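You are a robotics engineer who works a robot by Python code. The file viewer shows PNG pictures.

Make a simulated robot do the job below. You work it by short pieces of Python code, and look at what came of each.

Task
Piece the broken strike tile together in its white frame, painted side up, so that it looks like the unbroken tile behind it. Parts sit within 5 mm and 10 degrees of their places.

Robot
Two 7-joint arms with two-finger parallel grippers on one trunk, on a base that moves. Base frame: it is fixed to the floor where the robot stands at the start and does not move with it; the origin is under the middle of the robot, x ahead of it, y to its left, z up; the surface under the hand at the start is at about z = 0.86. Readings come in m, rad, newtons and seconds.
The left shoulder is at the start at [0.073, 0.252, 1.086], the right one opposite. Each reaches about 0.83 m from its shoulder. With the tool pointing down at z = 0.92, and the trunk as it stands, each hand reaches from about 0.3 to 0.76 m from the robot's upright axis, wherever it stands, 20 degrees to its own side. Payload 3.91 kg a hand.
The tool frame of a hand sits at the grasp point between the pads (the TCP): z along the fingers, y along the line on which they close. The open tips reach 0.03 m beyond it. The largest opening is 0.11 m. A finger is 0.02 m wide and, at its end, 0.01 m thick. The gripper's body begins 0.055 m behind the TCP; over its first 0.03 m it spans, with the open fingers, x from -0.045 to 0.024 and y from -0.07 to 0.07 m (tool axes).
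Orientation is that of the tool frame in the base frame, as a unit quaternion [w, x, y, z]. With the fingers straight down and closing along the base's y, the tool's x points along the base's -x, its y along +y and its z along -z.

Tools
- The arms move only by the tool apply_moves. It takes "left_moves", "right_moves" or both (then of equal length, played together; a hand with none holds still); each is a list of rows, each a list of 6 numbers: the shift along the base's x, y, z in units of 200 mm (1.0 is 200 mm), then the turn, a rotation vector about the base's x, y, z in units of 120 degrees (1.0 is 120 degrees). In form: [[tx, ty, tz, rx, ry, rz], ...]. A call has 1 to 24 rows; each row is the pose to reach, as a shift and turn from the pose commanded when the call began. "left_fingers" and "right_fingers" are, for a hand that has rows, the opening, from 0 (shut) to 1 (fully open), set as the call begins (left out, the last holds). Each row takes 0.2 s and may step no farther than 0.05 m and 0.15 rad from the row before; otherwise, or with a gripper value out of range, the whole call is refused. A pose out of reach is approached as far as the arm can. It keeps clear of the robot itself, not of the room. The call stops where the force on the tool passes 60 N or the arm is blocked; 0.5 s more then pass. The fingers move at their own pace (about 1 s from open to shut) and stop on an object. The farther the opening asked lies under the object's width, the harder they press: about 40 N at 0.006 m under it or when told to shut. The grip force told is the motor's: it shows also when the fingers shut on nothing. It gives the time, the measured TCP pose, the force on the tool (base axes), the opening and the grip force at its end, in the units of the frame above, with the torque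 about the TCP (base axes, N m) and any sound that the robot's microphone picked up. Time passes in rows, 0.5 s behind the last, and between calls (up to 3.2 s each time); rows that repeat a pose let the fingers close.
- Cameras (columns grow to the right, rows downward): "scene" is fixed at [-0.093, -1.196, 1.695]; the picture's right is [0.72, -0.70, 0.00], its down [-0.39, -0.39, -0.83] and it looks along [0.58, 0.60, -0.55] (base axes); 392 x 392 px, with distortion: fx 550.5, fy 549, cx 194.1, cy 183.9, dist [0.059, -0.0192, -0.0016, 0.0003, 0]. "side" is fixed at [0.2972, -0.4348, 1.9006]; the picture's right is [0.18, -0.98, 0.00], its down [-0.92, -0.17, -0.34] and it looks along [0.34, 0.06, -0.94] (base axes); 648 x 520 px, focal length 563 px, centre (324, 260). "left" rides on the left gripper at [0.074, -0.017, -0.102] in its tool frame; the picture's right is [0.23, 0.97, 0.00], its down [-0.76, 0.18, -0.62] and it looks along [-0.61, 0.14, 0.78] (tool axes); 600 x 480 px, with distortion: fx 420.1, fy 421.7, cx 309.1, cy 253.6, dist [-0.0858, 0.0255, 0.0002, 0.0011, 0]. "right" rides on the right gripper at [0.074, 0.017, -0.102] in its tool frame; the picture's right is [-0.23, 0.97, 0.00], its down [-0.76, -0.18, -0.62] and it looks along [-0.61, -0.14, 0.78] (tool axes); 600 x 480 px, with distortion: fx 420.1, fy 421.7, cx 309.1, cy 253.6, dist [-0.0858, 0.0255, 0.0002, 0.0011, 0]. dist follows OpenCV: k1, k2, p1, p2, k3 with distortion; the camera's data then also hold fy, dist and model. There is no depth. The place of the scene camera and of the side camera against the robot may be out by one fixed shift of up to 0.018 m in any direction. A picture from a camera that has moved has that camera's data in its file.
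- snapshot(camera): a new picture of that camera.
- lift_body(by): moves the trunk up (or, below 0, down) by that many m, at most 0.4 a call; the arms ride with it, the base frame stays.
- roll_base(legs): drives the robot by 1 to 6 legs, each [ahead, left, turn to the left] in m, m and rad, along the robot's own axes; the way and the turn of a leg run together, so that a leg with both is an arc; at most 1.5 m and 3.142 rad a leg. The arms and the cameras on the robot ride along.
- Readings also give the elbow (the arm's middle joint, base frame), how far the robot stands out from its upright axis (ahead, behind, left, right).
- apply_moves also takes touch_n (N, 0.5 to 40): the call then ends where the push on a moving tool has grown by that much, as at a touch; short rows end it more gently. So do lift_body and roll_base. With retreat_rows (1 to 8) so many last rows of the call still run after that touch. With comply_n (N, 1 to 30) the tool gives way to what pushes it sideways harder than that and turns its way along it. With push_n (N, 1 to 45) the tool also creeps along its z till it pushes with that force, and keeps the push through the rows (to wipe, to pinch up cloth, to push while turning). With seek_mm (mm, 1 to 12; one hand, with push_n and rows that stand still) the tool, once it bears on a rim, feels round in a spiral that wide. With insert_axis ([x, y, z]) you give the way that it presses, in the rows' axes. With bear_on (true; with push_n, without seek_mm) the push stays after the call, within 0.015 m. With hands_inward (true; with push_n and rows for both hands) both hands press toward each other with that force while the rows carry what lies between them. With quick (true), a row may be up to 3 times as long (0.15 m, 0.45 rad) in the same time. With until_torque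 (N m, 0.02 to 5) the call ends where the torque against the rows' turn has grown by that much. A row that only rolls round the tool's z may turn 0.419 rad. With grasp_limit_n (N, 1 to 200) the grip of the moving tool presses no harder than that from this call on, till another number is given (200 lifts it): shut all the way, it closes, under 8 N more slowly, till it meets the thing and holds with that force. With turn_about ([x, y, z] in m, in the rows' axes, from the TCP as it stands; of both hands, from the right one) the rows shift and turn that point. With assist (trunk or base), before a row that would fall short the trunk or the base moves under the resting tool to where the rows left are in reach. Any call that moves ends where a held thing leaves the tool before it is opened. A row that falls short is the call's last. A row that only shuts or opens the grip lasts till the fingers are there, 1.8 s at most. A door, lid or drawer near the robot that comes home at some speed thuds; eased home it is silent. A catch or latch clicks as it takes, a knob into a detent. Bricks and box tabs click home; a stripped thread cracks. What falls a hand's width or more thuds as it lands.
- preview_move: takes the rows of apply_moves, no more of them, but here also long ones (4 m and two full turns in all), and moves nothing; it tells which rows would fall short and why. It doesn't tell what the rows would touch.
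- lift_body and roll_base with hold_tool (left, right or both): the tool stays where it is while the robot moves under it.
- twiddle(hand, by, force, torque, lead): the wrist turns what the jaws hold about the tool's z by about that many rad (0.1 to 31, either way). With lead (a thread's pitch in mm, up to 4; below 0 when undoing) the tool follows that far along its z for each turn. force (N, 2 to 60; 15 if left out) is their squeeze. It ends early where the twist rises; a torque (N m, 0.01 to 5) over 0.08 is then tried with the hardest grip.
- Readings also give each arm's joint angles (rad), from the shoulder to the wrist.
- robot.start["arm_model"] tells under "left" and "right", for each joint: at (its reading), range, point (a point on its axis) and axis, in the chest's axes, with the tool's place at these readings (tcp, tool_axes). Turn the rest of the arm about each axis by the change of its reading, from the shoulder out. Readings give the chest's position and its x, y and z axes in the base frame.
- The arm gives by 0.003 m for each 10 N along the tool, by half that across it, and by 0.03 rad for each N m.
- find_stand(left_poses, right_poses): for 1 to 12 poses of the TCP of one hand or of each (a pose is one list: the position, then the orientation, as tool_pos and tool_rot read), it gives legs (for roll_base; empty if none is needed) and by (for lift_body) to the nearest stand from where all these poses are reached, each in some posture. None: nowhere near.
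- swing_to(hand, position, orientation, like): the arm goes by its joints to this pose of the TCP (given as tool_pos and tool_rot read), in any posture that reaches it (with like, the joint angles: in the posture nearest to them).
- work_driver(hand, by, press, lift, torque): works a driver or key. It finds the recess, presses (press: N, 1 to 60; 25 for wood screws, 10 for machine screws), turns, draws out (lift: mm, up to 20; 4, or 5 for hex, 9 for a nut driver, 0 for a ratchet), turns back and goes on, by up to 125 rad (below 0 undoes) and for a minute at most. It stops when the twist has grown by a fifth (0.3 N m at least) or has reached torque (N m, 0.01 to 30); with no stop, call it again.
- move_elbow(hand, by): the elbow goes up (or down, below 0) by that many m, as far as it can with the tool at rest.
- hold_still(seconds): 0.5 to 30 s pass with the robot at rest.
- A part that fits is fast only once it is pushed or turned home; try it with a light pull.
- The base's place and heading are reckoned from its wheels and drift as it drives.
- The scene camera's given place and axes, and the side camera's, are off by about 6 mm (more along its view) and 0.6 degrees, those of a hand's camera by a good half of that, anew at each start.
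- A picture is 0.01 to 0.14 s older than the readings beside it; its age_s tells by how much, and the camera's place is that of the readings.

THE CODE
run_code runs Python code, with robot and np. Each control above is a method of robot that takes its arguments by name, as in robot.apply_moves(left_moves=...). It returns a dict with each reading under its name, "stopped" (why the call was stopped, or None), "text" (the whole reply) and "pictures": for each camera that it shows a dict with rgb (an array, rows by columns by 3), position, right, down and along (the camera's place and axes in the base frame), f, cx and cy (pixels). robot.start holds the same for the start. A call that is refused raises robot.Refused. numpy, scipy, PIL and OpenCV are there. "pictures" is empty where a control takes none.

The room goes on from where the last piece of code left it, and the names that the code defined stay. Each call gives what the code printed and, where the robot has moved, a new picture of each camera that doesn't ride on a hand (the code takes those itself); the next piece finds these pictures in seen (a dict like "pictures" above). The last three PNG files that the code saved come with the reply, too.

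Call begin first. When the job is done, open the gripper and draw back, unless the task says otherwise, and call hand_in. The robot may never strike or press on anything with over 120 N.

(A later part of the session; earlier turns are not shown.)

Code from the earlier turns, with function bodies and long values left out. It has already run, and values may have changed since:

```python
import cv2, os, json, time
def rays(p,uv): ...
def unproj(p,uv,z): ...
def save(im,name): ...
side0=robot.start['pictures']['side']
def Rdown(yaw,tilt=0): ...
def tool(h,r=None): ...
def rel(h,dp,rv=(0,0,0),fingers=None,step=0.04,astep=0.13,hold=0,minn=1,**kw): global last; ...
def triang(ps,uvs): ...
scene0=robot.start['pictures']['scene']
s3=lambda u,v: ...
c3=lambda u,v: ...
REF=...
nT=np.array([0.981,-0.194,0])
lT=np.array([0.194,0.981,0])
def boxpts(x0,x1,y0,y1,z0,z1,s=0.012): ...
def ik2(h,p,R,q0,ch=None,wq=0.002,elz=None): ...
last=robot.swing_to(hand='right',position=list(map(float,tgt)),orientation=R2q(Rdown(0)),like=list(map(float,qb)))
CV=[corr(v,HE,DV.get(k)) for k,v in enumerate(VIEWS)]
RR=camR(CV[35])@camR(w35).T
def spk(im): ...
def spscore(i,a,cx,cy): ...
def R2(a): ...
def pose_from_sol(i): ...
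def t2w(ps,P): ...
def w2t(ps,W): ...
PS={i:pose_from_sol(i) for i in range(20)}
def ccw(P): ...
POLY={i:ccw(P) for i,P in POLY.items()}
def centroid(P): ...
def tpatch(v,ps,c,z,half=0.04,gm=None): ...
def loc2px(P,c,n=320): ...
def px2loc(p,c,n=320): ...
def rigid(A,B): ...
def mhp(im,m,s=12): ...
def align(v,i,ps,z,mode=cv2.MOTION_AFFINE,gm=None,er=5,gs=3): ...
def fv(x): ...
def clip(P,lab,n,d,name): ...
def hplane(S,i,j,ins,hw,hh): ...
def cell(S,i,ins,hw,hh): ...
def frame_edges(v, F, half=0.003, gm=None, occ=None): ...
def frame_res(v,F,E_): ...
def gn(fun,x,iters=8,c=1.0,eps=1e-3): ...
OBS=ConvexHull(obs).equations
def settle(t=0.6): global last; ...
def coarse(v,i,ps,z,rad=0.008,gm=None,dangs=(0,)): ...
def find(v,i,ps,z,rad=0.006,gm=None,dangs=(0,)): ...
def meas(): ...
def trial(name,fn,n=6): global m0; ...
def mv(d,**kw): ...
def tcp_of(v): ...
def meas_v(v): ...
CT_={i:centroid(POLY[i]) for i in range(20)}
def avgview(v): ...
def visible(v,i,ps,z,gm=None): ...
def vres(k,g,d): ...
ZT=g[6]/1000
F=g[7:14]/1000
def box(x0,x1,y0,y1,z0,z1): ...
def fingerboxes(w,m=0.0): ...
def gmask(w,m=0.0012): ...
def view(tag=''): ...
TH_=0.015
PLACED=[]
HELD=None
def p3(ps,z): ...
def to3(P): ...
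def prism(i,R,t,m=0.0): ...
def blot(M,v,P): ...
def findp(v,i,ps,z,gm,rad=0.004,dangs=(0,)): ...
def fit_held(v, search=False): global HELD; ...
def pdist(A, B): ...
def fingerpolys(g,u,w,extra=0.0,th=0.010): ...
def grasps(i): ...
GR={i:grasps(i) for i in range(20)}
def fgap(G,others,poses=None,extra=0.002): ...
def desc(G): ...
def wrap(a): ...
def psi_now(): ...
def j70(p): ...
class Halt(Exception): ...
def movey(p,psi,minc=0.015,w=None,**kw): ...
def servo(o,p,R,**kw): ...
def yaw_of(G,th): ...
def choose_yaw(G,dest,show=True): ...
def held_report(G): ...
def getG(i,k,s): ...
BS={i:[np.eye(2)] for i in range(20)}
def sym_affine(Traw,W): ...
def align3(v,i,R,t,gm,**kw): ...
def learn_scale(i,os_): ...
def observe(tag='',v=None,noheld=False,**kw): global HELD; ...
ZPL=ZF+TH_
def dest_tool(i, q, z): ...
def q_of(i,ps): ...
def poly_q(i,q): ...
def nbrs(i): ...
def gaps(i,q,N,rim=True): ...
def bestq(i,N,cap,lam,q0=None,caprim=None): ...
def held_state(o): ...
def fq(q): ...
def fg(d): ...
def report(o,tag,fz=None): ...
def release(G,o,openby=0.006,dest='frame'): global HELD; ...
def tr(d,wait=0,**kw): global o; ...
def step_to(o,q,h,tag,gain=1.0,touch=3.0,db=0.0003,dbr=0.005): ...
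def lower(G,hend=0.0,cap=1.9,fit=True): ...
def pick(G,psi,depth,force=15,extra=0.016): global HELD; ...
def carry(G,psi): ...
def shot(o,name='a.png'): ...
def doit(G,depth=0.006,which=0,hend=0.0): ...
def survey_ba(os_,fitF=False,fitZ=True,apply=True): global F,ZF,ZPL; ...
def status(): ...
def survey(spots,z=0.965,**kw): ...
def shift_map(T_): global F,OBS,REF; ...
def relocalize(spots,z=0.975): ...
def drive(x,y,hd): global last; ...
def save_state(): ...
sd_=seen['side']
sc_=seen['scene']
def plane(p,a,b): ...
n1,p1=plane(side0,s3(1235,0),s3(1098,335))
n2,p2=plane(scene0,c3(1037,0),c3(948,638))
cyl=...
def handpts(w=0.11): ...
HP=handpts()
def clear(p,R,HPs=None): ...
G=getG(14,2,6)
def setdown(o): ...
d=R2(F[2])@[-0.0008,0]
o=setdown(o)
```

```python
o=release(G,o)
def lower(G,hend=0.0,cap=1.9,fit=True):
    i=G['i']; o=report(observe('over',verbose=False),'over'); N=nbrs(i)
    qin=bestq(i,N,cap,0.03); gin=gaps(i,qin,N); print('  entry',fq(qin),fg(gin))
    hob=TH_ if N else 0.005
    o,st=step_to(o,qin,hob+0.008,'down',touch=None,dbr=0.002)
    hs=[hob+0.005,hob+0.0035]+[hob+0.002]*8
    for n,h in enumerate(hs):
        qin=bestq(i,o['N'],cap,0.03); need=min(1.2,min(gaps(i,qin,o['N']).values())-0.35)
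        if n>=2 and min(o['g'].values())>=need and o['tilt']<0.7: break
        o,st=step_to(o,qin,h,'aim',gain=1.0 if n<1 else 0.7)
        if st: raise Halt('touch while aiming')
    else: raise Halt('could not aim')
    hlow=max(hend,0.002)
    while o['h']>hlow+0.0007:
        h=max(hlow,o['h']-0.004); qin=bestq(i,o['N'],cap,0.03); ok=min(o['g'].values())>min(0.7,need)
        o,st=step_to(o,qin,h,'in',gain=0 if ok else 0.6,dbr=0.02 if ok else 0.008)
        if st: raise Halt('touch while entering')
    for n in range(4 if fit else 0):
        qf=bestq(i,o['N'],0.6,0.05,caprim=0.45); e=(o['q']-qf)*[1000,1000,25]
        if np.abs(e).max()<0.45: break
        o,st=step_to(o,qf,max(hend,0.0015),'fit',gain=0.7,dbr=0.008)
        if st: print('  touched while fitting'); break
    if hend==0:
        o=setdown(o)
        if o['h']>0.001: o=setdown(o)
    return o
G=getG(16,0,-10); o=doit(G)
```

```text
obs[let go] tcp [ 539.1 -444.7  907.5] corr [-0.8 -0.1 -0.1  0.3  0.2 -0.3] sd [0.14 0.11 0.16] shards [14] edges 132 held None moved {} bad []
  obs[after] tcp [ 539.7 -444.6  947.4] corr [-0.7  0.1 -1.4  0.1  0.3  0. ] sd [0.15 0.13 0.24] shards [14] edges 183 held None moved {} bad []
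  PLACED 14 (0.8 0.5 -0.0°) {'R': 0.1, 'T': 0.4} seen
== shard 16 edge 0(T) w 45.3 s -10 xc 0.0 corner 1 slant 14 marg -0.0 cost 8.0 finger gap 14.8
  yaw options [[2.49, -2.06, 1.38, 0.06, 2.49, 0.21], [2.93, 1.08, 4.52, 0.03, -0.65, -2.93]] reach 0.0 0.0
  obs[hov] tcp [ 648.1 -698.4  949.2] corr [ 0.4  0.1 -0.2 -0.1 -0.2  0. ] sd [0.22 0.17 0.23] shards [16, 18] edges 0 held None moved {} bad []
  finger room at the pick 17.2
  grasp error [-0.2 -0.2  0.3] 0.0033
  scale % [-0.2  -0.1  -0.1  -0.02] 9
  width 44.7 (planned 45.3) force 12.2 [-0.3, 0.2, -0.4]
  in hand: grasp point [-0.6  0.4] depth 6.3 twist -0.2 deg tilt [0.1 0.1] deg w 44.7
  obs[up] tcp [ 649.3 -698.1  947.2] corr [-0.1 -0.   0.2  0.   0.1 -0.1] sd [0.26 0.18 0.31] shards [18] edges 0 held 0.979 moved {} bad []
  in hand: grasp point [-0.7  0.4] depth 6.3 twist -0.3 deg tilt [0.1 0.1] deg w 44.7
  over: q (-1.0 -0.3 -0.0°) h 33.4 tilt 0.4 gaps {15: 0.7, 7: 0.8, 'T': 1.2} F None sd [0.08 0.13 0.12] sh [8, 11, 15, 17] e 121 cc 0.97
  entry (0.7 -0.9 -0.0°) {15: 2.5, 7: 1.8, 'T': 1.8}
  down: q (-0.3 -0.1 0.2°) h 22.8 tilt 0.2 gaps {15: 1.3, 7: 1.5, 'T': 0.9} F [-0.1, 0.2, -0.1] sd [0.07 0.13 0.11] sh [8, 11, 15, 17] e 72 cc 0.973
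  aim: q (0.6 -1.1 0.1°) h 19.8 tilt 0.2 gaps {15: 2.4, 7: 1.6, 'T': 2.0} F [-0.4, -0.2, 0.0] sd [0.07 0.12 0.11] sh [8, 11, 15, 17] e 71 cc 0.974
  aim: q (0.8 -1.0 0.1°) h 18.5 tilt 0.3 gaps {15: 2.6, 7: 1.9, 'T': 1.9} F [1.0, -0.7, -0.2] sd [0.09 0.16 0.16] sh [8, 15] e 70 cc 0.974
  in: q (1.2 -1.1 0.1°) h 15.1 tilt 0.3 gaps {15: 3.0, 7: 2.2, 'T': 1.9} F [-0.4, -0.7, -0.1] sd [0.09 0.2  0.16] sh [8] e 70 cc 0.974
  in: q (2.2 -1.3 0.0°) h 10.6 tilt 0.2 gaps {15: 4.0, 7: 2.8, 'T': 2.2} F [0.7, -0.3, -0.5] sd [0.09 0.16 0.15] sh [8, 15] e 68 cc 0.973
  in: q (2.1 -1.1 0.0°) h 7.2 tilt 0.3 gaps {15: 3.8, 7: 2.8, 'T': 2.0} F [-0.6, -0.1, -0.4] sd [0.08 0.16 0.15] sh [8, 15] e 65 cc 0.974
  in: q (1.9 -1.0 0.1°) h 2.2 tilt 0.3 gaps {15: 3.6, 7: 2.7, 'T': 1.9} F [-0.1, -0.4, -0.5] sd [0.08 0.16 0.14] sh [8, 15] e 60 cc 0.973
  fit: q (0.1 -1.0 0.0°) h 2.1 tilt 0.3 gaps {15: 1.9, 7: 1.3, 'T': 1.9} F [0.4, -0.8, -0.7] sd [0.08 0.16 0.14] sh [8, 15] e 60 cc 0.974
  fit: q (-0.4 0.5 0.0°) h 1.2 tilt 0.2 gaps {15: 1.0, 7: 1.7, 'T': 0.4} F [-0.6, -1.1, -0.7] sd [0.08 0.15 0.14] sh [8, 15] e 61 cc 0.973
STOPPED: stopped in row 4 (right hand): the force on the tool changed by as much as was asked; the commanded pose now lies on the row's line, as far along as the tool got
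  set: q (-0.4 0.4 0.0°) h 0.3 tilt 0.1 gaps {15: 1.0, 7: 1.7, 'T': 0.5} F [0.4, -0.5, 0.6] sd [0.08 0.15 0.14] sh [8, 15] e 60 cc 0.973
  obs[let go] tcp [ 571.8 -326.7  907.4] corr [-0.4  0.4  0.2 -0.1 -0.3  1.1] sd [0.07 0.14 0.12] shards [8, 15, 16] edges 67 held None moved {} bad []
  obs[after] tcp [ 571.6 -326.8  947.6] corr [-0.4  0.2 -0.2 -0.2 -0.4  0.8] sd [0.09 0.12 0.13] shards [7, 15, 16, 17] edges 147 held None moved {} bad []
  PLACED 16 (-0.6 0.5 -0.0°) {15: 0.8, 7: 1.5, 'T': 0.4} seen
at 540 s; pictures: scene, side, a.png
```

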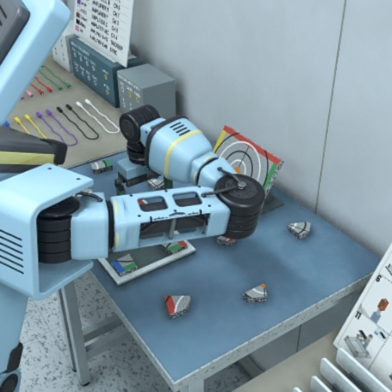

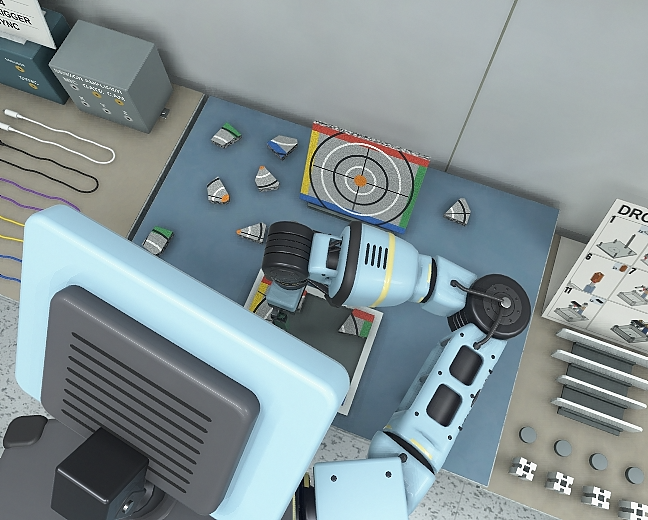

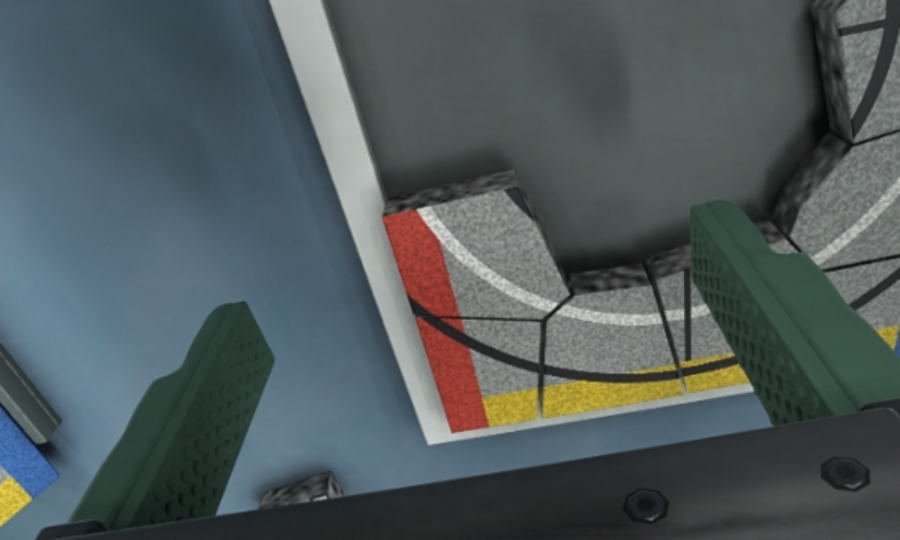

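```python
def stage(G,xy,th,depth=0.006,which=0,hdrop=0.0,psi=None):
    i=G['i']; dest=np.r_[np.array(xy)-R2(th)@CT_[i],th]
    dm=min(pdist(t2w(dest,POLY[i]),t2w(PS[j],POLY[j])) for j in range(20) if j!=i); print('== stage',i,desc(G),'room %.0f'%(dm*1000)); assert dm>0.02
    opts=choose_yaw(G,dest); o=pick(G,opts[which][1],depth)
    def tg(h): R,t=p3(dest,ZT+h); tR=R@HELD[1].T; return t-tR@HELD[2],tR
    p,R=tg(0.05); y=np.arctan2(-R[0,1],R[1,1]); movey(p,opts[which][2]+wrap(y-opts[which][2]))
    for h in (0.012,0.005):
        o=observe('st',verbose=False); servo(o,*tg(h),step=0.006)
    o=observe('st'); held_report(G); hh=(o['hR']@np.r_[CT_[i],0]+o['ht'])[2]-ZT
    if hdrop==0: rel('right',(0,0,-hh-0.002),step=0.0008,touch_n=2.5)
    else: rel('right',(0,0,hdrop-hh),hold=1)
    o=observe('st'); held_report(G); print('  height %.1f'%(((o['hR']@np.r_[CT_[i],0]+o['ht'])[2]-ZT)*1000))
    o=release(G,o,dest='table'); shot(o); return o
G=getG(13,4,0); o=stage(G,(0.63,-0.595),F[2],depth=0.004,hdrop=0.004)
```

```text
== stage 13 edge 4(2) w 50.6 s 0 xc -0.7 corner 0 slant 0 marg 9.3 cost 0.2 room 35
  yaw options [[12.99, -1.85, -2.23, -0.01, 2.19, 2.99], [0.95, 1.29, 0.91, 0.03, -0.95, -0.15]] reach 0.0 0.0
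Traceback (most recent call last):
  File "code61", line 15, in <module>
    G=getG(13,4,0); o=stage(G,(0.63,-0.595),F[2],depth=0.004,hdrop=0.004)
                      ~~~~~^^^^^^^^^^^^^^^^^^^^^^^^^^^^^^^^^^^^^^^^^^^^^^
  File "code61", line 5, in stage
    opts=choose_yaw(G,dest); o=pick(G,opts[which][1],depth)
                               ~~~~^^^^^^^^^^^^^^^^^^^^^^^^
  File "code48", line 43, in pick
    movey(np.r_[t2w(PS[i],G['g']),0.95],psi,fingers=fo)
    ~~~~~^^^^^^^^^^^^^^^^^^^^^^^^^^^^^^^^^^^^^^^^^^^^^^
  File "code43", line 12, in movey
    if c[0]<minc: raise Halt(f'not clear {c}')
                  ^^^^^^^^^^^^^^^^^^^^^^^^^^^^
Halt: not clear [-0.0177  0.9172]
at 540 s; pictures: none, as the robot has not moved
```

```python
movey0=movey
def segclear(p0,y0,p,psi,HPs): return np.min([clear(p0+(p-p0)*t,Rdown(y0+(psi-y0)*t),HPs)[0] for t in np.linspace(0,1,25)])
def movey(p,psi,minc=0.015,**kw):
    p=np.array(p,float); p0=tool('right')[0]; y0=psi_now(); HPs=handpts(max(last['right_gripper_width'],0.11*(kw.get('fingers') or 0)))
    if segclear(p0,y0,p,psi,HPs)>=minc+0.005: return movey0(p,psi,minc,**kw)
    back=lambda q:q-nT*max(0,q@nT-0.71)
    a,b=back(p0),back(p)
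    if np.linalg.norm(a-p0)>0.003: movey0(a,y0,minc,**kw)
    if np.linalg.norm(b-p)>0.003: movey0(b,psi,minc,**kw)
    return movey0(p,psi,minc,**kw)
G=getG(13,4,0); o=stage(G,(0.63,-0.595),F[2],depth=0.004,hdrop=0.004)
```

```text
== stage 13 edge 4(2) w 50.6 s 0 xc -0.7 corner 0 slant 0 marg 9.3 cost 0.2 room 35
  yaw options [[12.99, -1.85, -2.23, -0.01, 2.19, 2.99], [0.95, 1.29, 0.91, 0.03, -0.95, -0.15]] reach 0.0 0.0
  obs[hov] tcp [ 812.7 -609.6  950.9] corr [ 0.  -0.  -0.2  0.  -0.   0. ] sd [0.5  0.5  0.28] shards [13] edges 0 held None moved {13: [-1.7, 1.1, -0.1]} bad []
  finger room at the pick 101.6
  grasp error [0.1 0.2 0.2] 0.0067
  scale % [-0.11  0.01  0.01 -0.11] 5
  width 49.7 (planned 50.6) force 11.9 [-0.6, 0.1, 0.3]
  in hand: grasp point [-0.2  0.3] depth 4.5 twist 0.0 deg tilt [-0.3  0.2] deg w 49.7
  obs[up] tcp [ 813.4 -612.3  949.2] corr [0. 0. 0. 0. 0. 0.] sd [0.5 0.5 0.5] shards [] edges 0 held 0.991 moved {} bad []
  in hand: grasp point [-0.2  0.3] depth 4.5 twist 0.0 deg tilt [-0.3  0.1] deg w 49.7
  obs[st] tcp [ 634.3 -598.4  905.3] corr [0. 0. 0. 0. 0. 0.] sd [0.5 0.5 0.5] shards [] edges 0 held 0.989 moved {} bad []
  in hand: grasp point [-0.3  0.3] depth 4.5 twist 0.0 deg tilt [-0.3  0.2] deg w 49.7
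  obs[st] tcp [ 634.8 -598.6  902.8] corr [0. 0. 0. 0. 0. 0.] sd [0.5 0.5 0.5] shards [] edges 0 held 0.989 moved {} bad []
  in hand: grasp point [-0.3  0.3] depth 4.5 twist 0.0 deg tilt [-0.3  0.2] deg w 49.7
  height 3.1
  obs[let go] tcp [ 634.8 -598.5  903.3] corr [-0.  -0.   0.4  0.  -0.  -0. ] sd [0.5  0.5  0.19] shards [13] edges 0 held None moved {13: [0.1, 0.4, 0.2]} bad []
  obs[after] tcp [ 634.3 -598.5  942.5] corr [-0.6 -0.4 -0.7 -0.2  0.   0.2] sd [0.2  0.23 0.22] shards [12, 13] edges 0 held None moved {13: [-0.9, -0.2, -0.1]} bad []
at 562 s; pictures: scene, side, a.png
```

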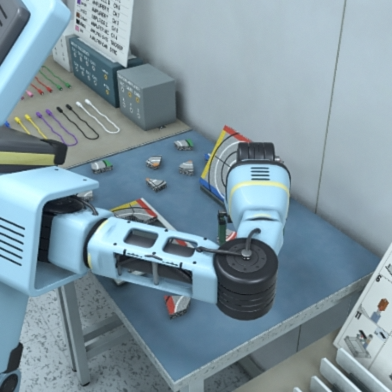

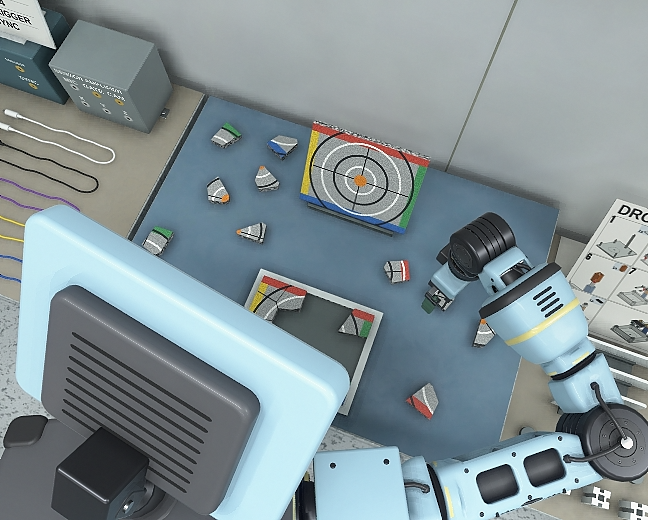

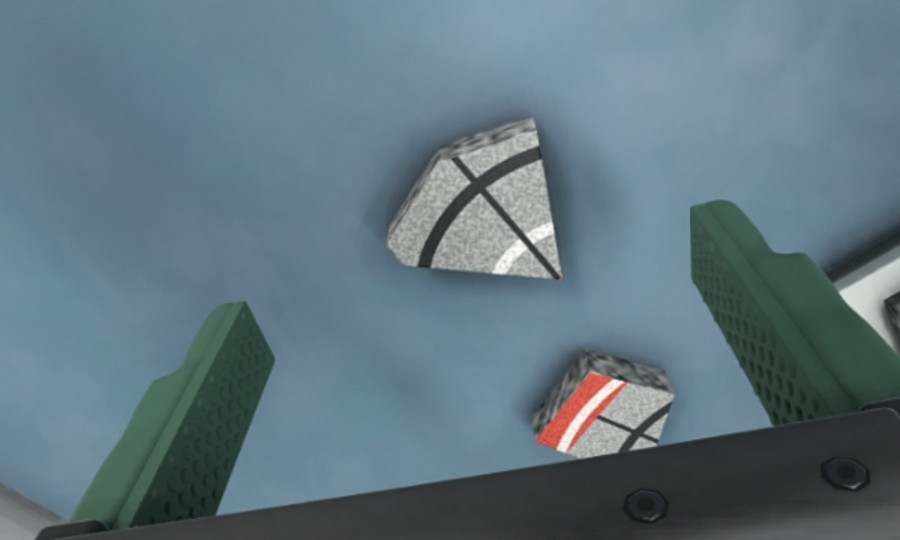

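```python
X=triang([side0,scene0],[s3(148,92),c3(430,265)]); print('box corner',X,X@nT,X@lT)
def clear_grasps(i,top=5):
    L=[]
    for G in sorted(GR[i],key=lambda G:G['cost']):
        if G['cost']>8.6 or any(g_['k']==G['k'] and abs(g_['s']-G['s'])<0.006 for g_,_ in L): continue
        pa=np.r_[t2w(PS[i],G['g']),0.90]; HPs=handpts(G['w']+0.02)
        L.append((G,[(round(float(wrap(yaw_of(G,PS[i][2])+f_*np.pi)),2),round(float(min(clear(pa+[0,0,dz],Rdown(yaw_of(G,PS[i][2])+f_*np.pi),HPs)[0] for dz in(0,0.025,0.05))),3)) for f_ in(0,1)]))
    for G,c in L[:top]: print(i,desc(G),c,'gap %.1f'%(fgap(G,PLACED)*1000))
for i in (0,1,2,3): clear_grasps(i,7)
movey([0.58,-0.46,1.0],0.4)
save_state()
drive(0.18,0.025,0.25)
```

```text
box corner [0.8975 0.0496 1.0012] 0.8708051275236245 0.22281212949147144
0 edge 0(R) w 52.6 s 8 xc 14.0 corner 0 slant 0 marg 4.0 cost 6.1 [(0.97, 0.033), (-2.17, 0.038)] gap -0.5
0 edge 2(13) w 52.6 s -9 xc -14.3 corner 0 slant 0 marg 4.7 cost 6.3 [(-1.9, 0.039), (1.24, 0.037)] gap -1.3
0 edge 0(R) w 52.6 s 14 xc 14.0 corner 0 slant 0 marg 7.1 cost 7.0 [(0.97, 0.03), (-2.17, 0.036)] gap -0.5
0 edge 2(13) w 52.6 s -15 xc -14.3 corner 0 slant 0 marg 7.3 cost 7.2 [(-1.9, 0.038), (1.24, 0.036)] gap -2.9
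0 edge 3(6) w 43.3 s 12 xc 18.0 corner 0 slant 0 marg 4.0 cost 8.1 [(-0.8, 0.026), (2.34, 0.018)] gap -15.5
0 edge 0(R) w 48.7 s -10 xc 0.0 corner 1 slant 16 marg 0.0 cost 8.4 [(0.97, 0.038), (-2.17, 0.044)] gap 15.0
1 edge 3(2) w 50.1 s -1 xc -6.5 corner 0 slant 0 marg 4.5 cost 2.4 [(1.5, -0.02), (-1.65, 0.016)] gap -2.4
1 edge 3(2) w 50.1 s -7 xc -6.5 corner 0 slant 0 marg 9.5 cost 3.3 [(1.5, -0.02), (-1.65, 0.012)] gap -5.7
1 edge 0(B) w 52.5 s 5 xc 10.7 corner 0 slant 0 marg 4.3 cost 4.5 [(-2.22, 0.01), (0.92, -0.007)] gap 6.0
1 edge 3(2) w 50.1 s -13 xc -6.5 corner 0 slant 0 marg 3.5 cost 4.6 [(1.5, -0.021), (-1.65, 0.01)] gap -9.0
1 edge 0(B) w 52.5 s 11 xc 10.7 corner 0 slant 0 marg 9.7 cost 5.4 [(-2.22, 0.005), (0.92, -0.006)] gap 1.9
1 edge 1(4) w 43.6 s 10 xc 0.0 corner 1 slant 11 marg 0.0 cost 6.7 [(-0.58, -0.002), (2.56, -0.009)] gap -13.0
1 edge 4(10) w 43.7 s -9 xc 1.0 corner 1 slant 11 marg 0.0 cost 6.9 [(2.37, 0.0), (-0.77, -0.01)] gap -14.4
2 edge 0(1) w 52.1 s 0 xc -5.5 corner 0 slant 0 marg 4.5 cost 1.9 [(-1.22, 0.026), (1.92, -0.002)] gap 7.4
2 edge 0(1) w 52.1 s -6 xc -5.5 corner 0 slant 0 marg 9.5 cost 2.8 [(-1.22, 0.028), (1.92, 0.0)] gap 1.4
2 edge 4(18) w 49.5 s -4 xc 6.0 corner 1 slant 1 marg 0.0 cost 3.5 [(2.99, 0.005), (-0.15, 0.005)] gap 3.8
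2 edge 2(13) w 40.3 s -4 xc -9.3 corner 0 slant 0 marg 4.7 cost 3.8 [(0.88, 0.021), (-2.26, 0.004)] gap -14.6
2 edge 0(1) w 52.1 s -12 xc -5.5 corner 0 slant 0 marg 3.5 cost 4.1 [(-1.22, 0.031), (1.92, 0.003)] gap -3.8
2 edge 4(18) w 49.6 s 2 xc 7.0 corner 0 slant 0 marg 2.0 cost 4.3 [(2.99, 0.005), (-0.15, 0.005)] gap -2.2
2 edge 2(13) w 40.3 s -10 xc -9.3 corner 0 slant 0 marg 9.3 cost 4.7 [(0.88, 0.016), (-2.26, -0.001)] gap -12.3
3 edge 6(19) w 55.5 s 0 xc -1.1 corner 0 slant 0 marg 7.7 cost 0.4 [(2.46, 0.076), (-0.68, 0.075)] gap 18.0
3 edge 6(19) w 55.5 s -6 xc -1.1 corner 0 slant 0 marg 5.1 cost 1.3 [(2.46, 0.073), (-0.68, 0.072)] gap 12.3
3 edge 1(9) w 55.1 s 0 xc -5.5 corner 0 slant 0 marg 4.5 cost 1.9 [(-1.55, 0.102), (1.59, 0.064)] gap -1.4
3 edge 6(19) w 55.5 s 6 xc -1.1 corner 0 slant 0 marg 2.9 cost 2.1 [(2.46, 0.079), (-0.68, 0.078)] gap 23.7
3 edge 1(9) w 55.1 s -6 xc -5.5 corner 0 slant 0 marg 7.4 cost 2.8 [(-1.55, 0.108), (1.59, 0.07)] gap -1.4
3 edge 5(13) w 40.0 s -4 xc -9.2 corner 0 slant 0 marg 4.8 cost 3.8 [(0.69, 0.095), (-2.46, 0.08)] gap 3.1
3 edge 1(9) w 55.1 s -12 xc -5.5 corner 0 slant 0 marg 3.5 cost 4.1 [(-1.55, 0.113), (1.59, 0.074)] gap -1.4
None [0.1838, 0.021, 0.229] [0.6349, -0.1841, 1.0009] [0.5218, -0.4583, 1.1068] [0.446, 0.298, 0.648, 0.622]
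at 567 s; pictures: scene, side
```

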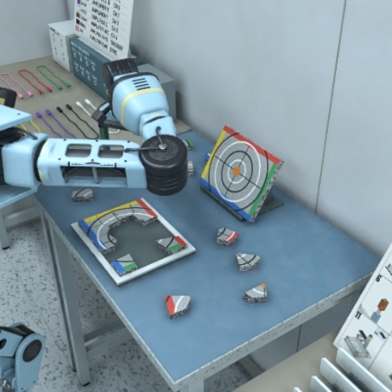

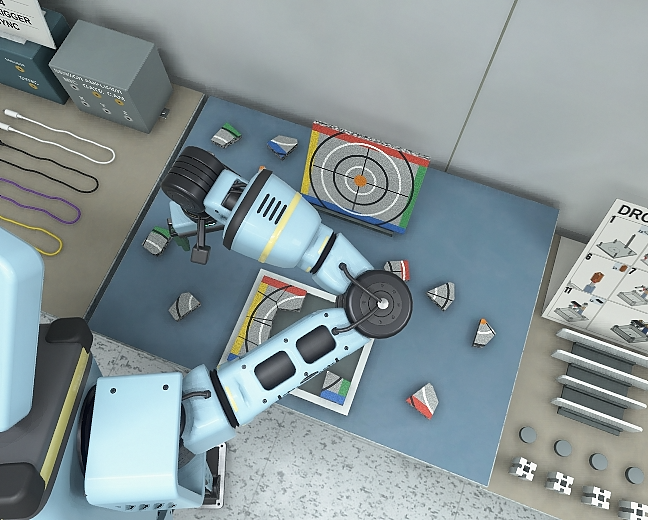

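```python
relocalize([((0.70,-0.17),0.0),(t2w(F[:3],[-0.06,0.04]),-0.3),(t2w(F[:3],[0.04,0.03]),-0.3),((0.80,-0.15),-0.3)])
o=observe('far',wide=(0,1)); shot(o); print(last['right_joint angles'],last['right_elbow'])
from scipy.spatial import cKDTree
def tile_pts():
    a,b=np.meshgrid(np.linspace(0,1,45),np.linspace(0,1,35)); a=a.ravel()[:,None]; b=b.ravel()[:,None]
    P=(REF[0]*(1-a)+REF[1]*a)*(1-b)+(REF[3]*(1-a)+REF[2]*a)*b
    return np.r_[P,P-RR[:,2]*0.015]
def forearm_room(p,psi):
    q,e,el=ik2('right',p,Rdown(psi),last['right_joint angles']); wr=np.array(p)+[0,0,0.19]; d=(el-wr)/np.linalg.norm(el-wr)
    ts=np.arange(0,0.31,0.02); dist=cKDTree(tile_pts()).query(wr+ts[:,None]*d)[0]
    return q,e,el,dist
for G,psi in ((getG(1,3,-1),-1.65),(getG(2,0,0),-1.22),(getG(0,0,-10),0.97)):
    print(G['i'],*forearm_room(np.r_[t2w(PS[G['i']],G['g']),0.898],psi),sep='\n  ')
```

```text
map shift [ 0.4 -2.8] -0.02 deg; n 3 rms 0.37
  map shift [ 0.2 -0.8] 0.01 deg; n 10 rms 0.64
  obs[far] tcp [ 798.9 -150.9  976. ] corr [ 0.9  0.2 -0.  -0.2 -0.2  0.3] sd [0.13 0.14 0.18] shards [0, 2, 3, 5] edges 0 held None moved {2: [-0.5, 0.3, -0.1]} bad []
[1.939, 0.836, -1.237, 1.552, 1.477, -1.808, 1.223] [0.5939, -0.3699, 1.097]
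1
  [ 1.8593  0.742  -1.2407  0.9824  1.3387 -1.6413  2.0891]
  1.5069817043587556e-05
  [ 0.6047 -0.3429  1.0732]
  [0.1034 0.0948 0.0898 0.0892 0.0929 0.1006 0.1114 0.1245 0.1387 0.1529 0.1672 0.1814 0.1956 0.2098 0.2241 0.2383]
2
  [ 1.7881  0.9326 -1.239   1.4613  1.3949 -1.6571  1.9458]
  1.4719573792350353e-05
  [ 0.571  -0.3986  1.0668]
  [0.1258 0.1241 0.1256 0.1302 0.1374 0.1467 0.1574 0.1683 0.1791 0.19   0.2009 0.2117 0.2226 0.2334 0.2443 0.2551]
0
  [ 1.9262  0.5355 -1.3634  0.9334  1.3931 -1.6071 -0.3555]
  6.711637083955126e-05
  [ 0.6282 -0.2763  1.0821]
  [0.2014 0.1904 0.1808 0.173  0.1673 0.1639 0.1628 0.1642 0.1678 0.1733 0.1805 0.1893 0.1993 0.2105 0.2226 0.2353]
at 575 s; pictures: scene, side, a.png
```

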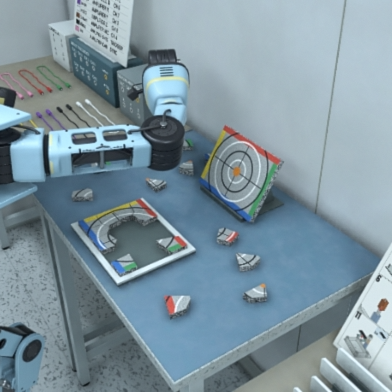

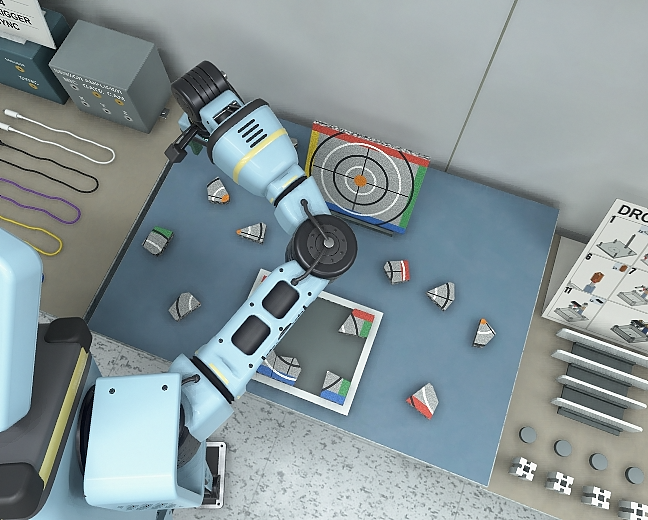

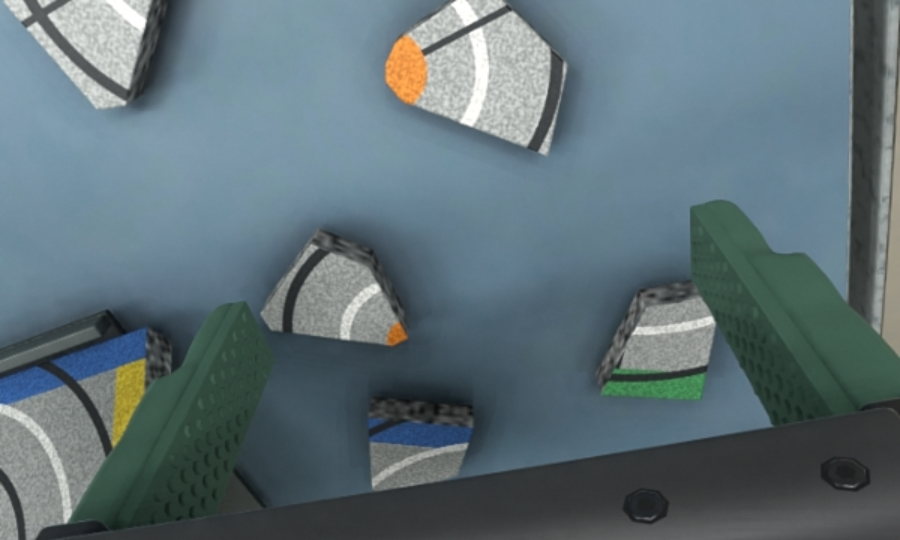

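```python
G=getG(2,0,-2); o=stage(G,(0.68,-0.34),F[2])
G=getG(0,0,-10); o=doit(G)
```

```text
== stage 2 edge 0(1) w 52.1 s -2 xc -5.5 corner 0 slant 0 marg 6.5 cost 2.2 room 59
  yaw options [[1.96, -1.22, -1.19, 0.03, 1.96, 1.9], [11.24, 1.92, 1.95, -0.0, -1.19, -1.24]] reach 0.0 0.0
  obs[hov] tcp [ 820.3 -214.5  949.9] corr [ 0.1 -0.7  0.3 -0.1  0.1  0.2] sd [0.2  0.21 0.21] shards [2, 5] edges 0 held None moved {} bad []
  finger room at the pick 24.6
  grasp error [ 0.3 -0.6 -0.5] 0.0039
  scale % [-0.14 -0.01 -0.01 -0.03] 9
  width 51.0 (planned 52.1) force 12.1 [1.8, -0.9, 0.1]
  in hand: grasp point [-1.   0.2] depth 4.9 twist 0.2 deg tilt [0.3 0.2] deg w 51.0
  obs[up] tcp [ 818.3 -214.4  949.3] corr [ 0.5  0.6 -0.5  0.2 -0.2 -0.2] sd [0.22 0.22 0.28] shards [5] edges 0 held 0.983 moved {} bad []
  in hand: grasp point [-1.   0.2] depth 4.9 twist 0.2 deg tilt [0.3 0.2] deg w 51.0
  obs[st] tcp [ 683.6 -336.4  903.8] corr [ 0.5 -0.1  0.7  0.   0.2  0.6] sd [0.2  0.49 0.46] shards [] edges 119 held 0.983 moved {} bad []
  in hand: grasp point [-1.   0.1] depth 4.8 twist 0.2 deg tilt [0.3 0.3] deg w 51.0
STOPPED: stopped in row 8 (right hand): the force on the tool changed by as much as was asked; the commanded pose now lies on the row's line, as far along as the tool got
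  obs[st] tcp [ 684.1 -336.1  900. ] corr [ 1.  -0.1  1.1 -0.3  0.3 -0.9] sd [0.21 0.5  0.49] shards [] edges 118 held 0.984 moved {} bad []
  in hand: grasp point [-1.   0.2] depth 4.9 twist 0.2 deg tilt [0.6 0.3] deg w 51.0
  height 0.6
  obs[let go] tcp [ 683.6 -336.4  899.2] corr [ 0.7 -0.1  0.4 -0.2  0.3 -0.9] sd [0.13 0.49 0.19] shards [2] edges 117 held None moved {2: [-0.9, -0.6, 0.0]} bad []
  obs[after] tcp [ 683.8 -336.5  939.9] corr [ 0.3 -0.4  0.2 -0.1  0.3 -1.2] sd [0.1  0.18 0.19] shards [2, 16] edges 66 held None moved {2: [-0.1, -0.8, -0.0]} bad []
== shard 0 edge 0(R) w 48.7 s -10 xc 0.0 corner 1 slant 16 marg 0.0 cost 8.4 finger gap 15.0
  yaw options [[0.57, 0.97, -0.2, 0.04, -0.36, 0.57], [2.78, -2.17, 2.95, 0.04, 2.78, -2.57]] reach 0.0001 0.0
  obs[hov] tcp [ 896.2 -123.9  951.5] corr [ 0.  -0.   0.2  0.  -0.1 -0. ] sd [0.5  0.5  0.28] shards [0] edges 0 held None moved {0: [-0.4, 0.8, 0.1]} bad []
  finger room at the pick 43.8
  grasp error [-0.3  0.5  0.1] 0.0018
  scale % [-0.12  0.06  0.06 -0.46] 8
  width 47.9 (planned 48.7) force 11.5 [-0.6, 0.0, -0.2]
  in hand: grasp point [0.3 0.4] depth 6.0 twist -0.3 deg tilt [ 0.  -0.1] deg w 47.9
  obs[up] tcp [ 894.8 -122.7  946.9] corr [0. 0. 0. 0. 0. 0.] sd [0.5 0.5 0.5] shards [] edges 0 held 0.983 moved {} bad []
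  in hand: grasp point [0.3 0.4] depth 6.0 twist -0.3 deg tilt [ 0.  -0.2] deg w 47.9
  over: q (0.1 1.1 0.2°) h 35.2 tilt 0.1 gaps {14: 0.3, 'R': 0.7} F None sd [0.32 0.17 0.36] sh [] e 120 cc 0.956
  entry (-1.0 -0.5 -0.0°) {14: 1.9, 'R': 1.9}
  down: q (-0.1 -1.6 0.2°) h 22.5 tilt 0.1 gaps {14: 3.0, 'R': 0.9} F [-0.1, 0.1, -0.4] sd [0.14 0.08 0.14] sh [4, 14] e 75 cc 0.953
  aim: q (-2.2 -1.2 0.2°) h 19.8 tilt 0.1 gaps {14: 2.3, 'R': 3.0} F [-0.2, 0.3, -0.2] sd [0.13 0.08 0.15] sh [4, 14] e 58 cc 0.954
  aim: q (-1.5 -0.3 0.2°) h 18.6 tilt 0.2 gaps {14: 1.5, 'R': 2.3} F [-0.1, -0.6, -0.8] sd [0.14 0.08 0.15] sh [4, 14] e 59 cc 0.953
  in: q (-0.8 -0.4 0.1°) h 15.1 tilt 0.1 gaps {14: 1.7, 'R': 1.6} F [-0.4, -0.1, 0.1] sd [0.13 0.08 0.14] sh [4, 14] e 58 cc 0.954
  in: q (-1.0 -0.5 0.1°) h 10.8 tilt 0.0 gaps {14: 1.8, 'R': 1.9} F [-0.4, 0.1, -0.7] sd [0.13 0.08 0.13] sh [4, 14] e 56 cc 0.954
  in: q (-0.4 0.5 0.2°) h 6.9 tilt 0.1 gaps {14: 0.9, 'R': 1.2} F [-0.1, -0.2, -1.4] sd [0.13 0.08 0.13] sh [4, 14] e 55 cc 0.958
  in: q (-0.9 -0.5 -0.1°) h 2.1 tilt 0.1 gaps {14: 1.9, 'R': 1.8} F [-0.4, 0.0, -1.4] sd [0.12 0.08 0.12] sh [4, 14] e 47 cc 0.959
  fit: q (0.4 -0.3 -0.2°) h 1.8 tilt 0.1 gaps {14: 1.8, 'R': 0.5} F [-0.4, -0.9, -0.2] sd [0.12 0.07 0.12] sh [4, 14] e 50 cc 0.961
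STOPPED: stopped in row 5 (right hand): the force on the tool changed by as much as was asked; the commanded pose now lies on the row's line, as far along as the tool got
  set: q (-0.1 0.3 -0.3°) h 0.0 tilt 0.2 gaps {14: 1.1, 'R': 0.9} F [0.9, -1.0, -0.4] sd [0.12 0.07 0.12] sh [4, 14] e 47 cc 0.96
  obs[let go] tcp [ 496.6 -437.   907.4] corr [-0.4 -0.8  0.7 -0.3  0.4  0.2] sd [0.12 0.07 0.1 ] shards [0, 4, 14] edges 53 held None moved {} bad []
  obs[after] tcp [ 497.4 -436.7  947.8] corr [-0.4  0.6 -0.7  0.1  0.2  0.4] sd [0.17 0.11 0.19] shards [0, 14] edges 165 held None moved {} bad []
  PLACED 0 (-0.1 0.3 -0.3°) {14: 1.1, 'R': 0.9} seen
at 637 s; pictures: scene, side, a.png
```

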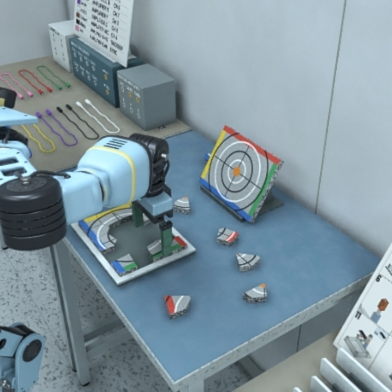

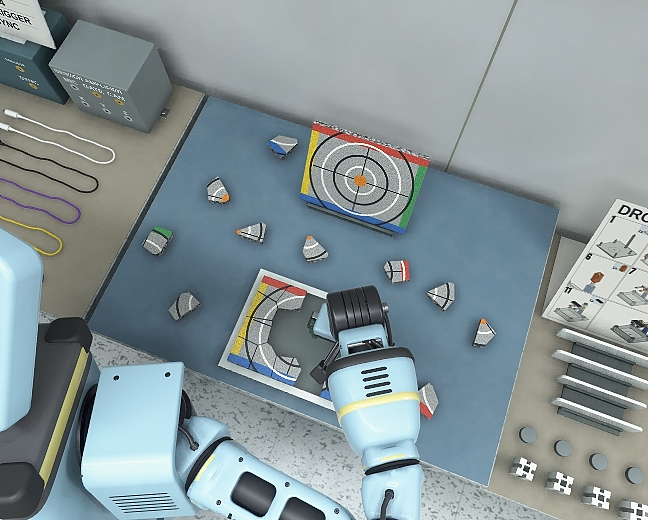

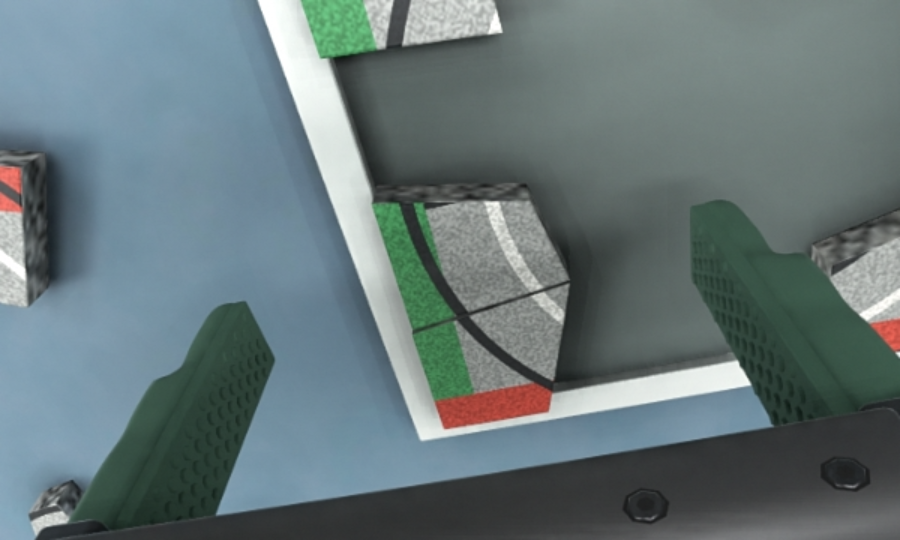

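```python
G=getG(1,3,-1)
movey([0.76,-0.17,0.97],-1.65,fingers=(G['w']+0.016)/0.11)
last=robot.move_elbow(hand='right',by=0.10); print(last['stopped'],last['right_elbow'],last['right_joint angles'])
movey(np.r_[t2w(PS[1],G['g'])+lT[:2]*0.03,0.96],-1.65); print(last['right_elbow'],last['right_joint angles'])
print(*forearm_room(np.r_[t2w(PS[1],G['g']),0.898],-1.65),sep='\n')
o=observe('by1',wide=(1,)); shot(o)
HPs=handpts(G['w']+0.016); 
for dz in (0,0.02,0.05):
    W=HPs@Rdown(yaw_of(G,PS[1][2])+np.pi).T+np.r_[t2w(PS[1],G['g']),0.898+dz]; d=cKDTree(tile_pts()).query(W)[0]; print(d.min(),HPs[d.argmin()],(1.022-W@nT).min())
```

```text
None [0.57, -0.409, 1.1209] [2.068, 0.969, -1.449, 1.738, 1.587, -1.698, 2.648]
[0.615, -0.3321, 1.1222] [2.058, 0.71, -1.433, 0.983, 1.496, -1.676, 2.152]
[ 1.9577  0.7629 -1.4496  0.9965  1.4799 -1.5662  2.1113]
2.7469543646605923e-06
[ 0.6065 -0.3489  1.0922]
[0.1034 0.0954 0.0912 0.0912 0.0956 0.1036 0.1147 0.1279 0.1423 0.157  0.1716 0.1863 0.201  0.2156 0.2303 0.245 ]
  obs[by1] tcp [ 897.6 -209.7  959.5] corr [ 0.  -0.   0.2 -0.  -0.   0. ] sd [0.5 0.5 0.3] shards [1] edges 0 held None moved {1: [-0.1, 1.1, 0.0]} bad []
0.020746390450341518 [-0.0588 -0.0117 -0.13  ] 0.023281945002462057
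0.026592461051252986 [-0.045  -0.0445 -0.055 ] 0.023281945002462057
0.028303850884137265 [-0.045  -0.0318 -0.055 ] 0.023281945002462057
at 643 s; pictures: scene, side, a.png
```

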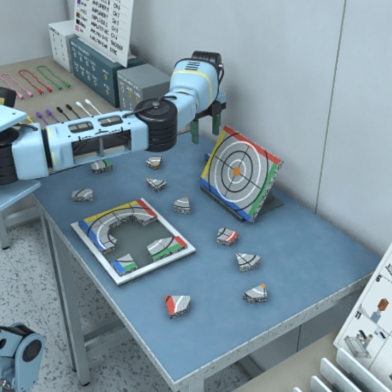

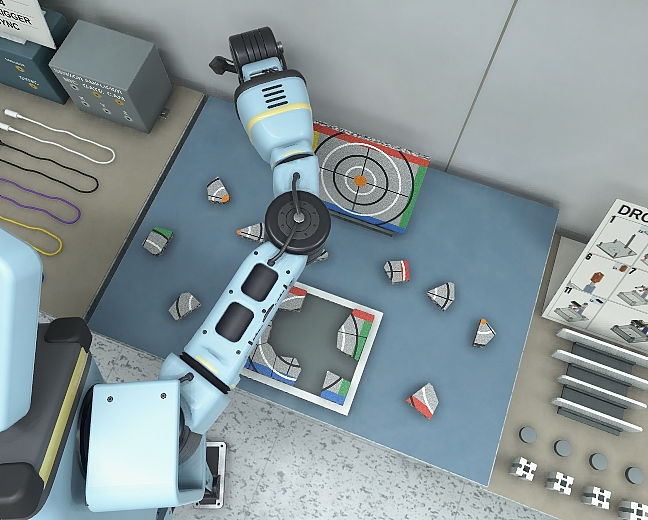

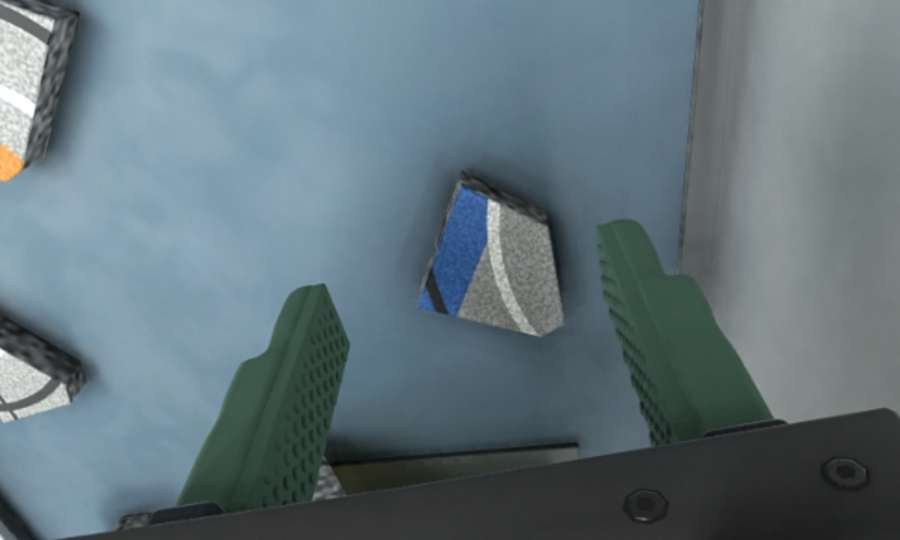

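```python
_co=choose_yaw
def choose_yaw(G,dest,show=True):
    opts=_co(G,dest,show)
    return sorted(opts,key=lambda t:(t[3]<0.014,t[0]%10))
o=stage(G,(0.615,-0.125),F[2]+0.6)
```

```text
== stage 1 edge 3(2) w 50.1 s -1 xc -6.5 corner 0 slant 0 marg 4.5 cost 2.4 room 33
  yaw options [[11.09, 1.5, 2.55, -0.02, -1.03, -1.09], [12.11, -1.65, -0.59, 0.02, 2.11, 2.06]] reach 0.0 0.0
  obs[hov] tcp [ 893.9 -237.3  950.7] corr [ 0.   0.   0.2 -0.  -0.1  0. ] sd [0.5  0.5  0.26] shards [1] edges 0 held None moved {1: [-1.9, -0.2, -0.0]} bad []
  finger room at the pick 108.3
  grasp error [0.4 0.7 0.3] 0.0022
  scale % [-0.31 -0.04 -0.04 -0.2 ] 6
  width 49.4 (planned 50.1) force 11.8 [0.7, 1.0, 0.0]
  in hand: grasp point [1. 0.] depth 7.4 twist -0.0 deg tilt [-0.2  0.1] deg w 49.4
  obs[up] tcp [ 892.4 -238.9  948.3] corr [0. 0. 0. 0. 0. 0.] sd [0.5 0.5 0.5] shards [] edges 0 held 0.963 moved {} bad []
  in hand: grasp point [0.8 0. ] depth 7.2 twist 0.0 deg tilt [-0.1 -0. ] deg w 49.4
  obs[st] tcp [ 614.1 -130.   901.7] corr [-0.4  0.7  0.2 -0.5  4.5  3.7] sd [0.12 0.11 0.08] shards [6, 9] edges 30 held 0.956 moved {} bad []
  in hand: grasp point [0.9 0. ] depth 7.3 twist -0.0 deg tilt [-0.1  0.2] deg w 49.4
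STOPPED: stopped in row 9 (right hand): the force on the tool changed by as much as was asked; the commanded pose now lies on the row's line, as far along as the tool got
  obs[st] tcp [ 613.6 -129.3  897.6] corr [ 0.3  0.   0.2  0.8 -0.1  0. ] sd [0.12 0.11 0.08] shards [6, 9] edges 28 held 0.957 moved {} bad []
  in hand: grasp point [0.9 0. ] depth 7.3 twist -0.0 deg tilt [-0.1  0.2] deg w 49.4
  height 0.6
  obs[let go] tcp [ 613.6 -129.3  897.5] corr [ 0.4 -0.   0.2  0.8  0.1  0.1] sd [0.12 0.1  0.07] shards [1, 6, 9] edges 25 held None moved {} bad []
  obs[after] tcp [ 613.8 -129.4  937.6] corr [ 0.1  0.3  0.1  0.3 -0.2 -0.1] sd [0.12 0.12 0.1 ] shards [1, 6, 9] edges 25 held None moved {} bad []
at 667 s; pictures: scene, side, a.png
```

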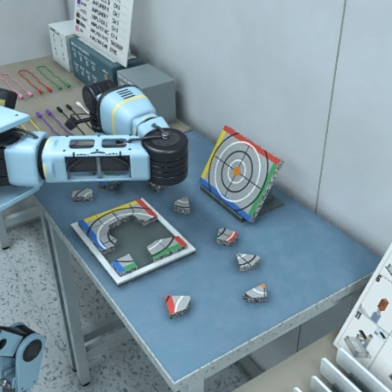

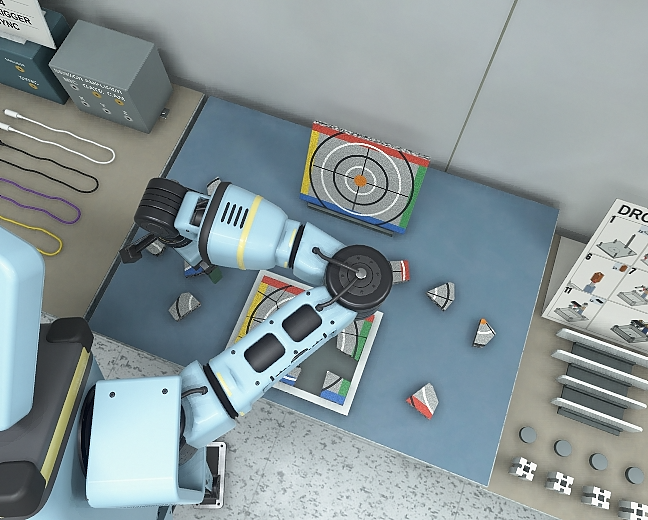

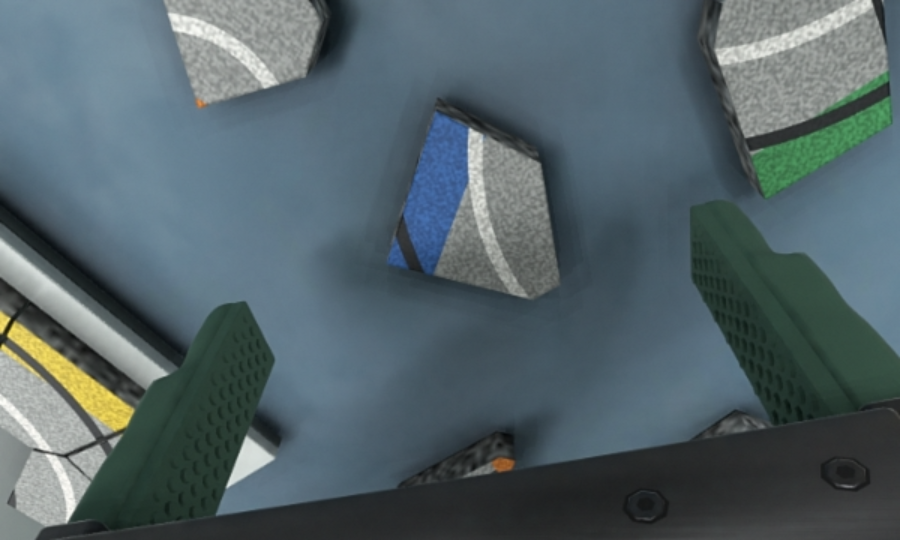

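```python
BS[1]=BS[1][:1]
movey([0.60,-0.20,1.0],0.2)
last=robot.roll_base(legs=[[0.0,0.0,-0.229]]); print(last['stopped'],last['robot x, y, heading'])
drive(0.105,-0.025,last['robot x, y, heading'][2])
relocalize([(t2w(F[:3],[-0.05,-0.02]),1.3),(t2w(F[:3],[0.06,0.0]),-0.2),((0.66,-0.47),0.0),((0.60,-0.15),0.3)])
os_=survey([((-0.05,-0.03),1.4),((-0.06,0.03),2.9),((-0.04,0.02),-0.2),((0.07,0.02),-0.2),((0.06,-0.02),-1.5),((0.05,0.02),1.4),((0.02,-0.05),1.4)],fitF=True)
print(F,ZPL); shot(os_[-1])
```

```text
None [0.1813, 0.0227, 0.015]
None [0.1041, -0.019, 0.008] [0.4653, -0.3337, 1.0005] [0.2989, -0.582, 1.1218] [0.405, 0.299, 0.648, 0.634]
  map shift [4.7 4.8] 0.35 deg; n 5 rms 0.14
  map shift [-0.8 -1.3] 0.06 deg; n 13 rms 0.28
  survey: dZ,dF [-0.1  -0.07  0.19 -0.23  0.02] sd [0.19 0.2  0.2  0.56 0.18] med res 0.14
   11 (-0.8 -0.7 -0.1°) {17: 1.5, 8: 1.4, 'L': 0.1, 'B': 0.2}
   17 (-0.4 -0.7 -0.1°) {11: 1.5, 8: 1.1, 10: 0.8, 'B': 0.2}
   8 (-0.1 -0.4 -0.1°) {11: 1.4, 17: 1.1, 7: 1.4, 'L': 0.7}
   15 (-0.6 0.5 -0.2°) {7: 1.7, 16: 0.8, 'L': 0.2, 'T': 0.3}
   7 (-0.7 -0.2 0.1°) {8: 1.4, 15: 1.7, 16: 1.5, 'L': 0.1}
   10 (-0.6 -0.7 0.0°) {17: 0.8, 'B': 0.2}
   4 (0.7 -0.7 0.2°) {'R': 0.2, 'B': 0.2}
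   14 (0.6 0.6 -0.0°) {0: 1.1, 'R': 0.2, 'T': 0.2}
   16 (-0.8 0.6 0.0°) {15: 0.8, 7: 1.5, 'T': 0.3}
   0 (-0.1 0.4 -0.3°) {14: 1.1, 'R': 0.9}
[ 0.5078 -0.3472 -1.7592  0.1108  0.0857  0.0132  0.8728] 0.8833142773485941
at 704 s; pictures: scene, side, a.png
```

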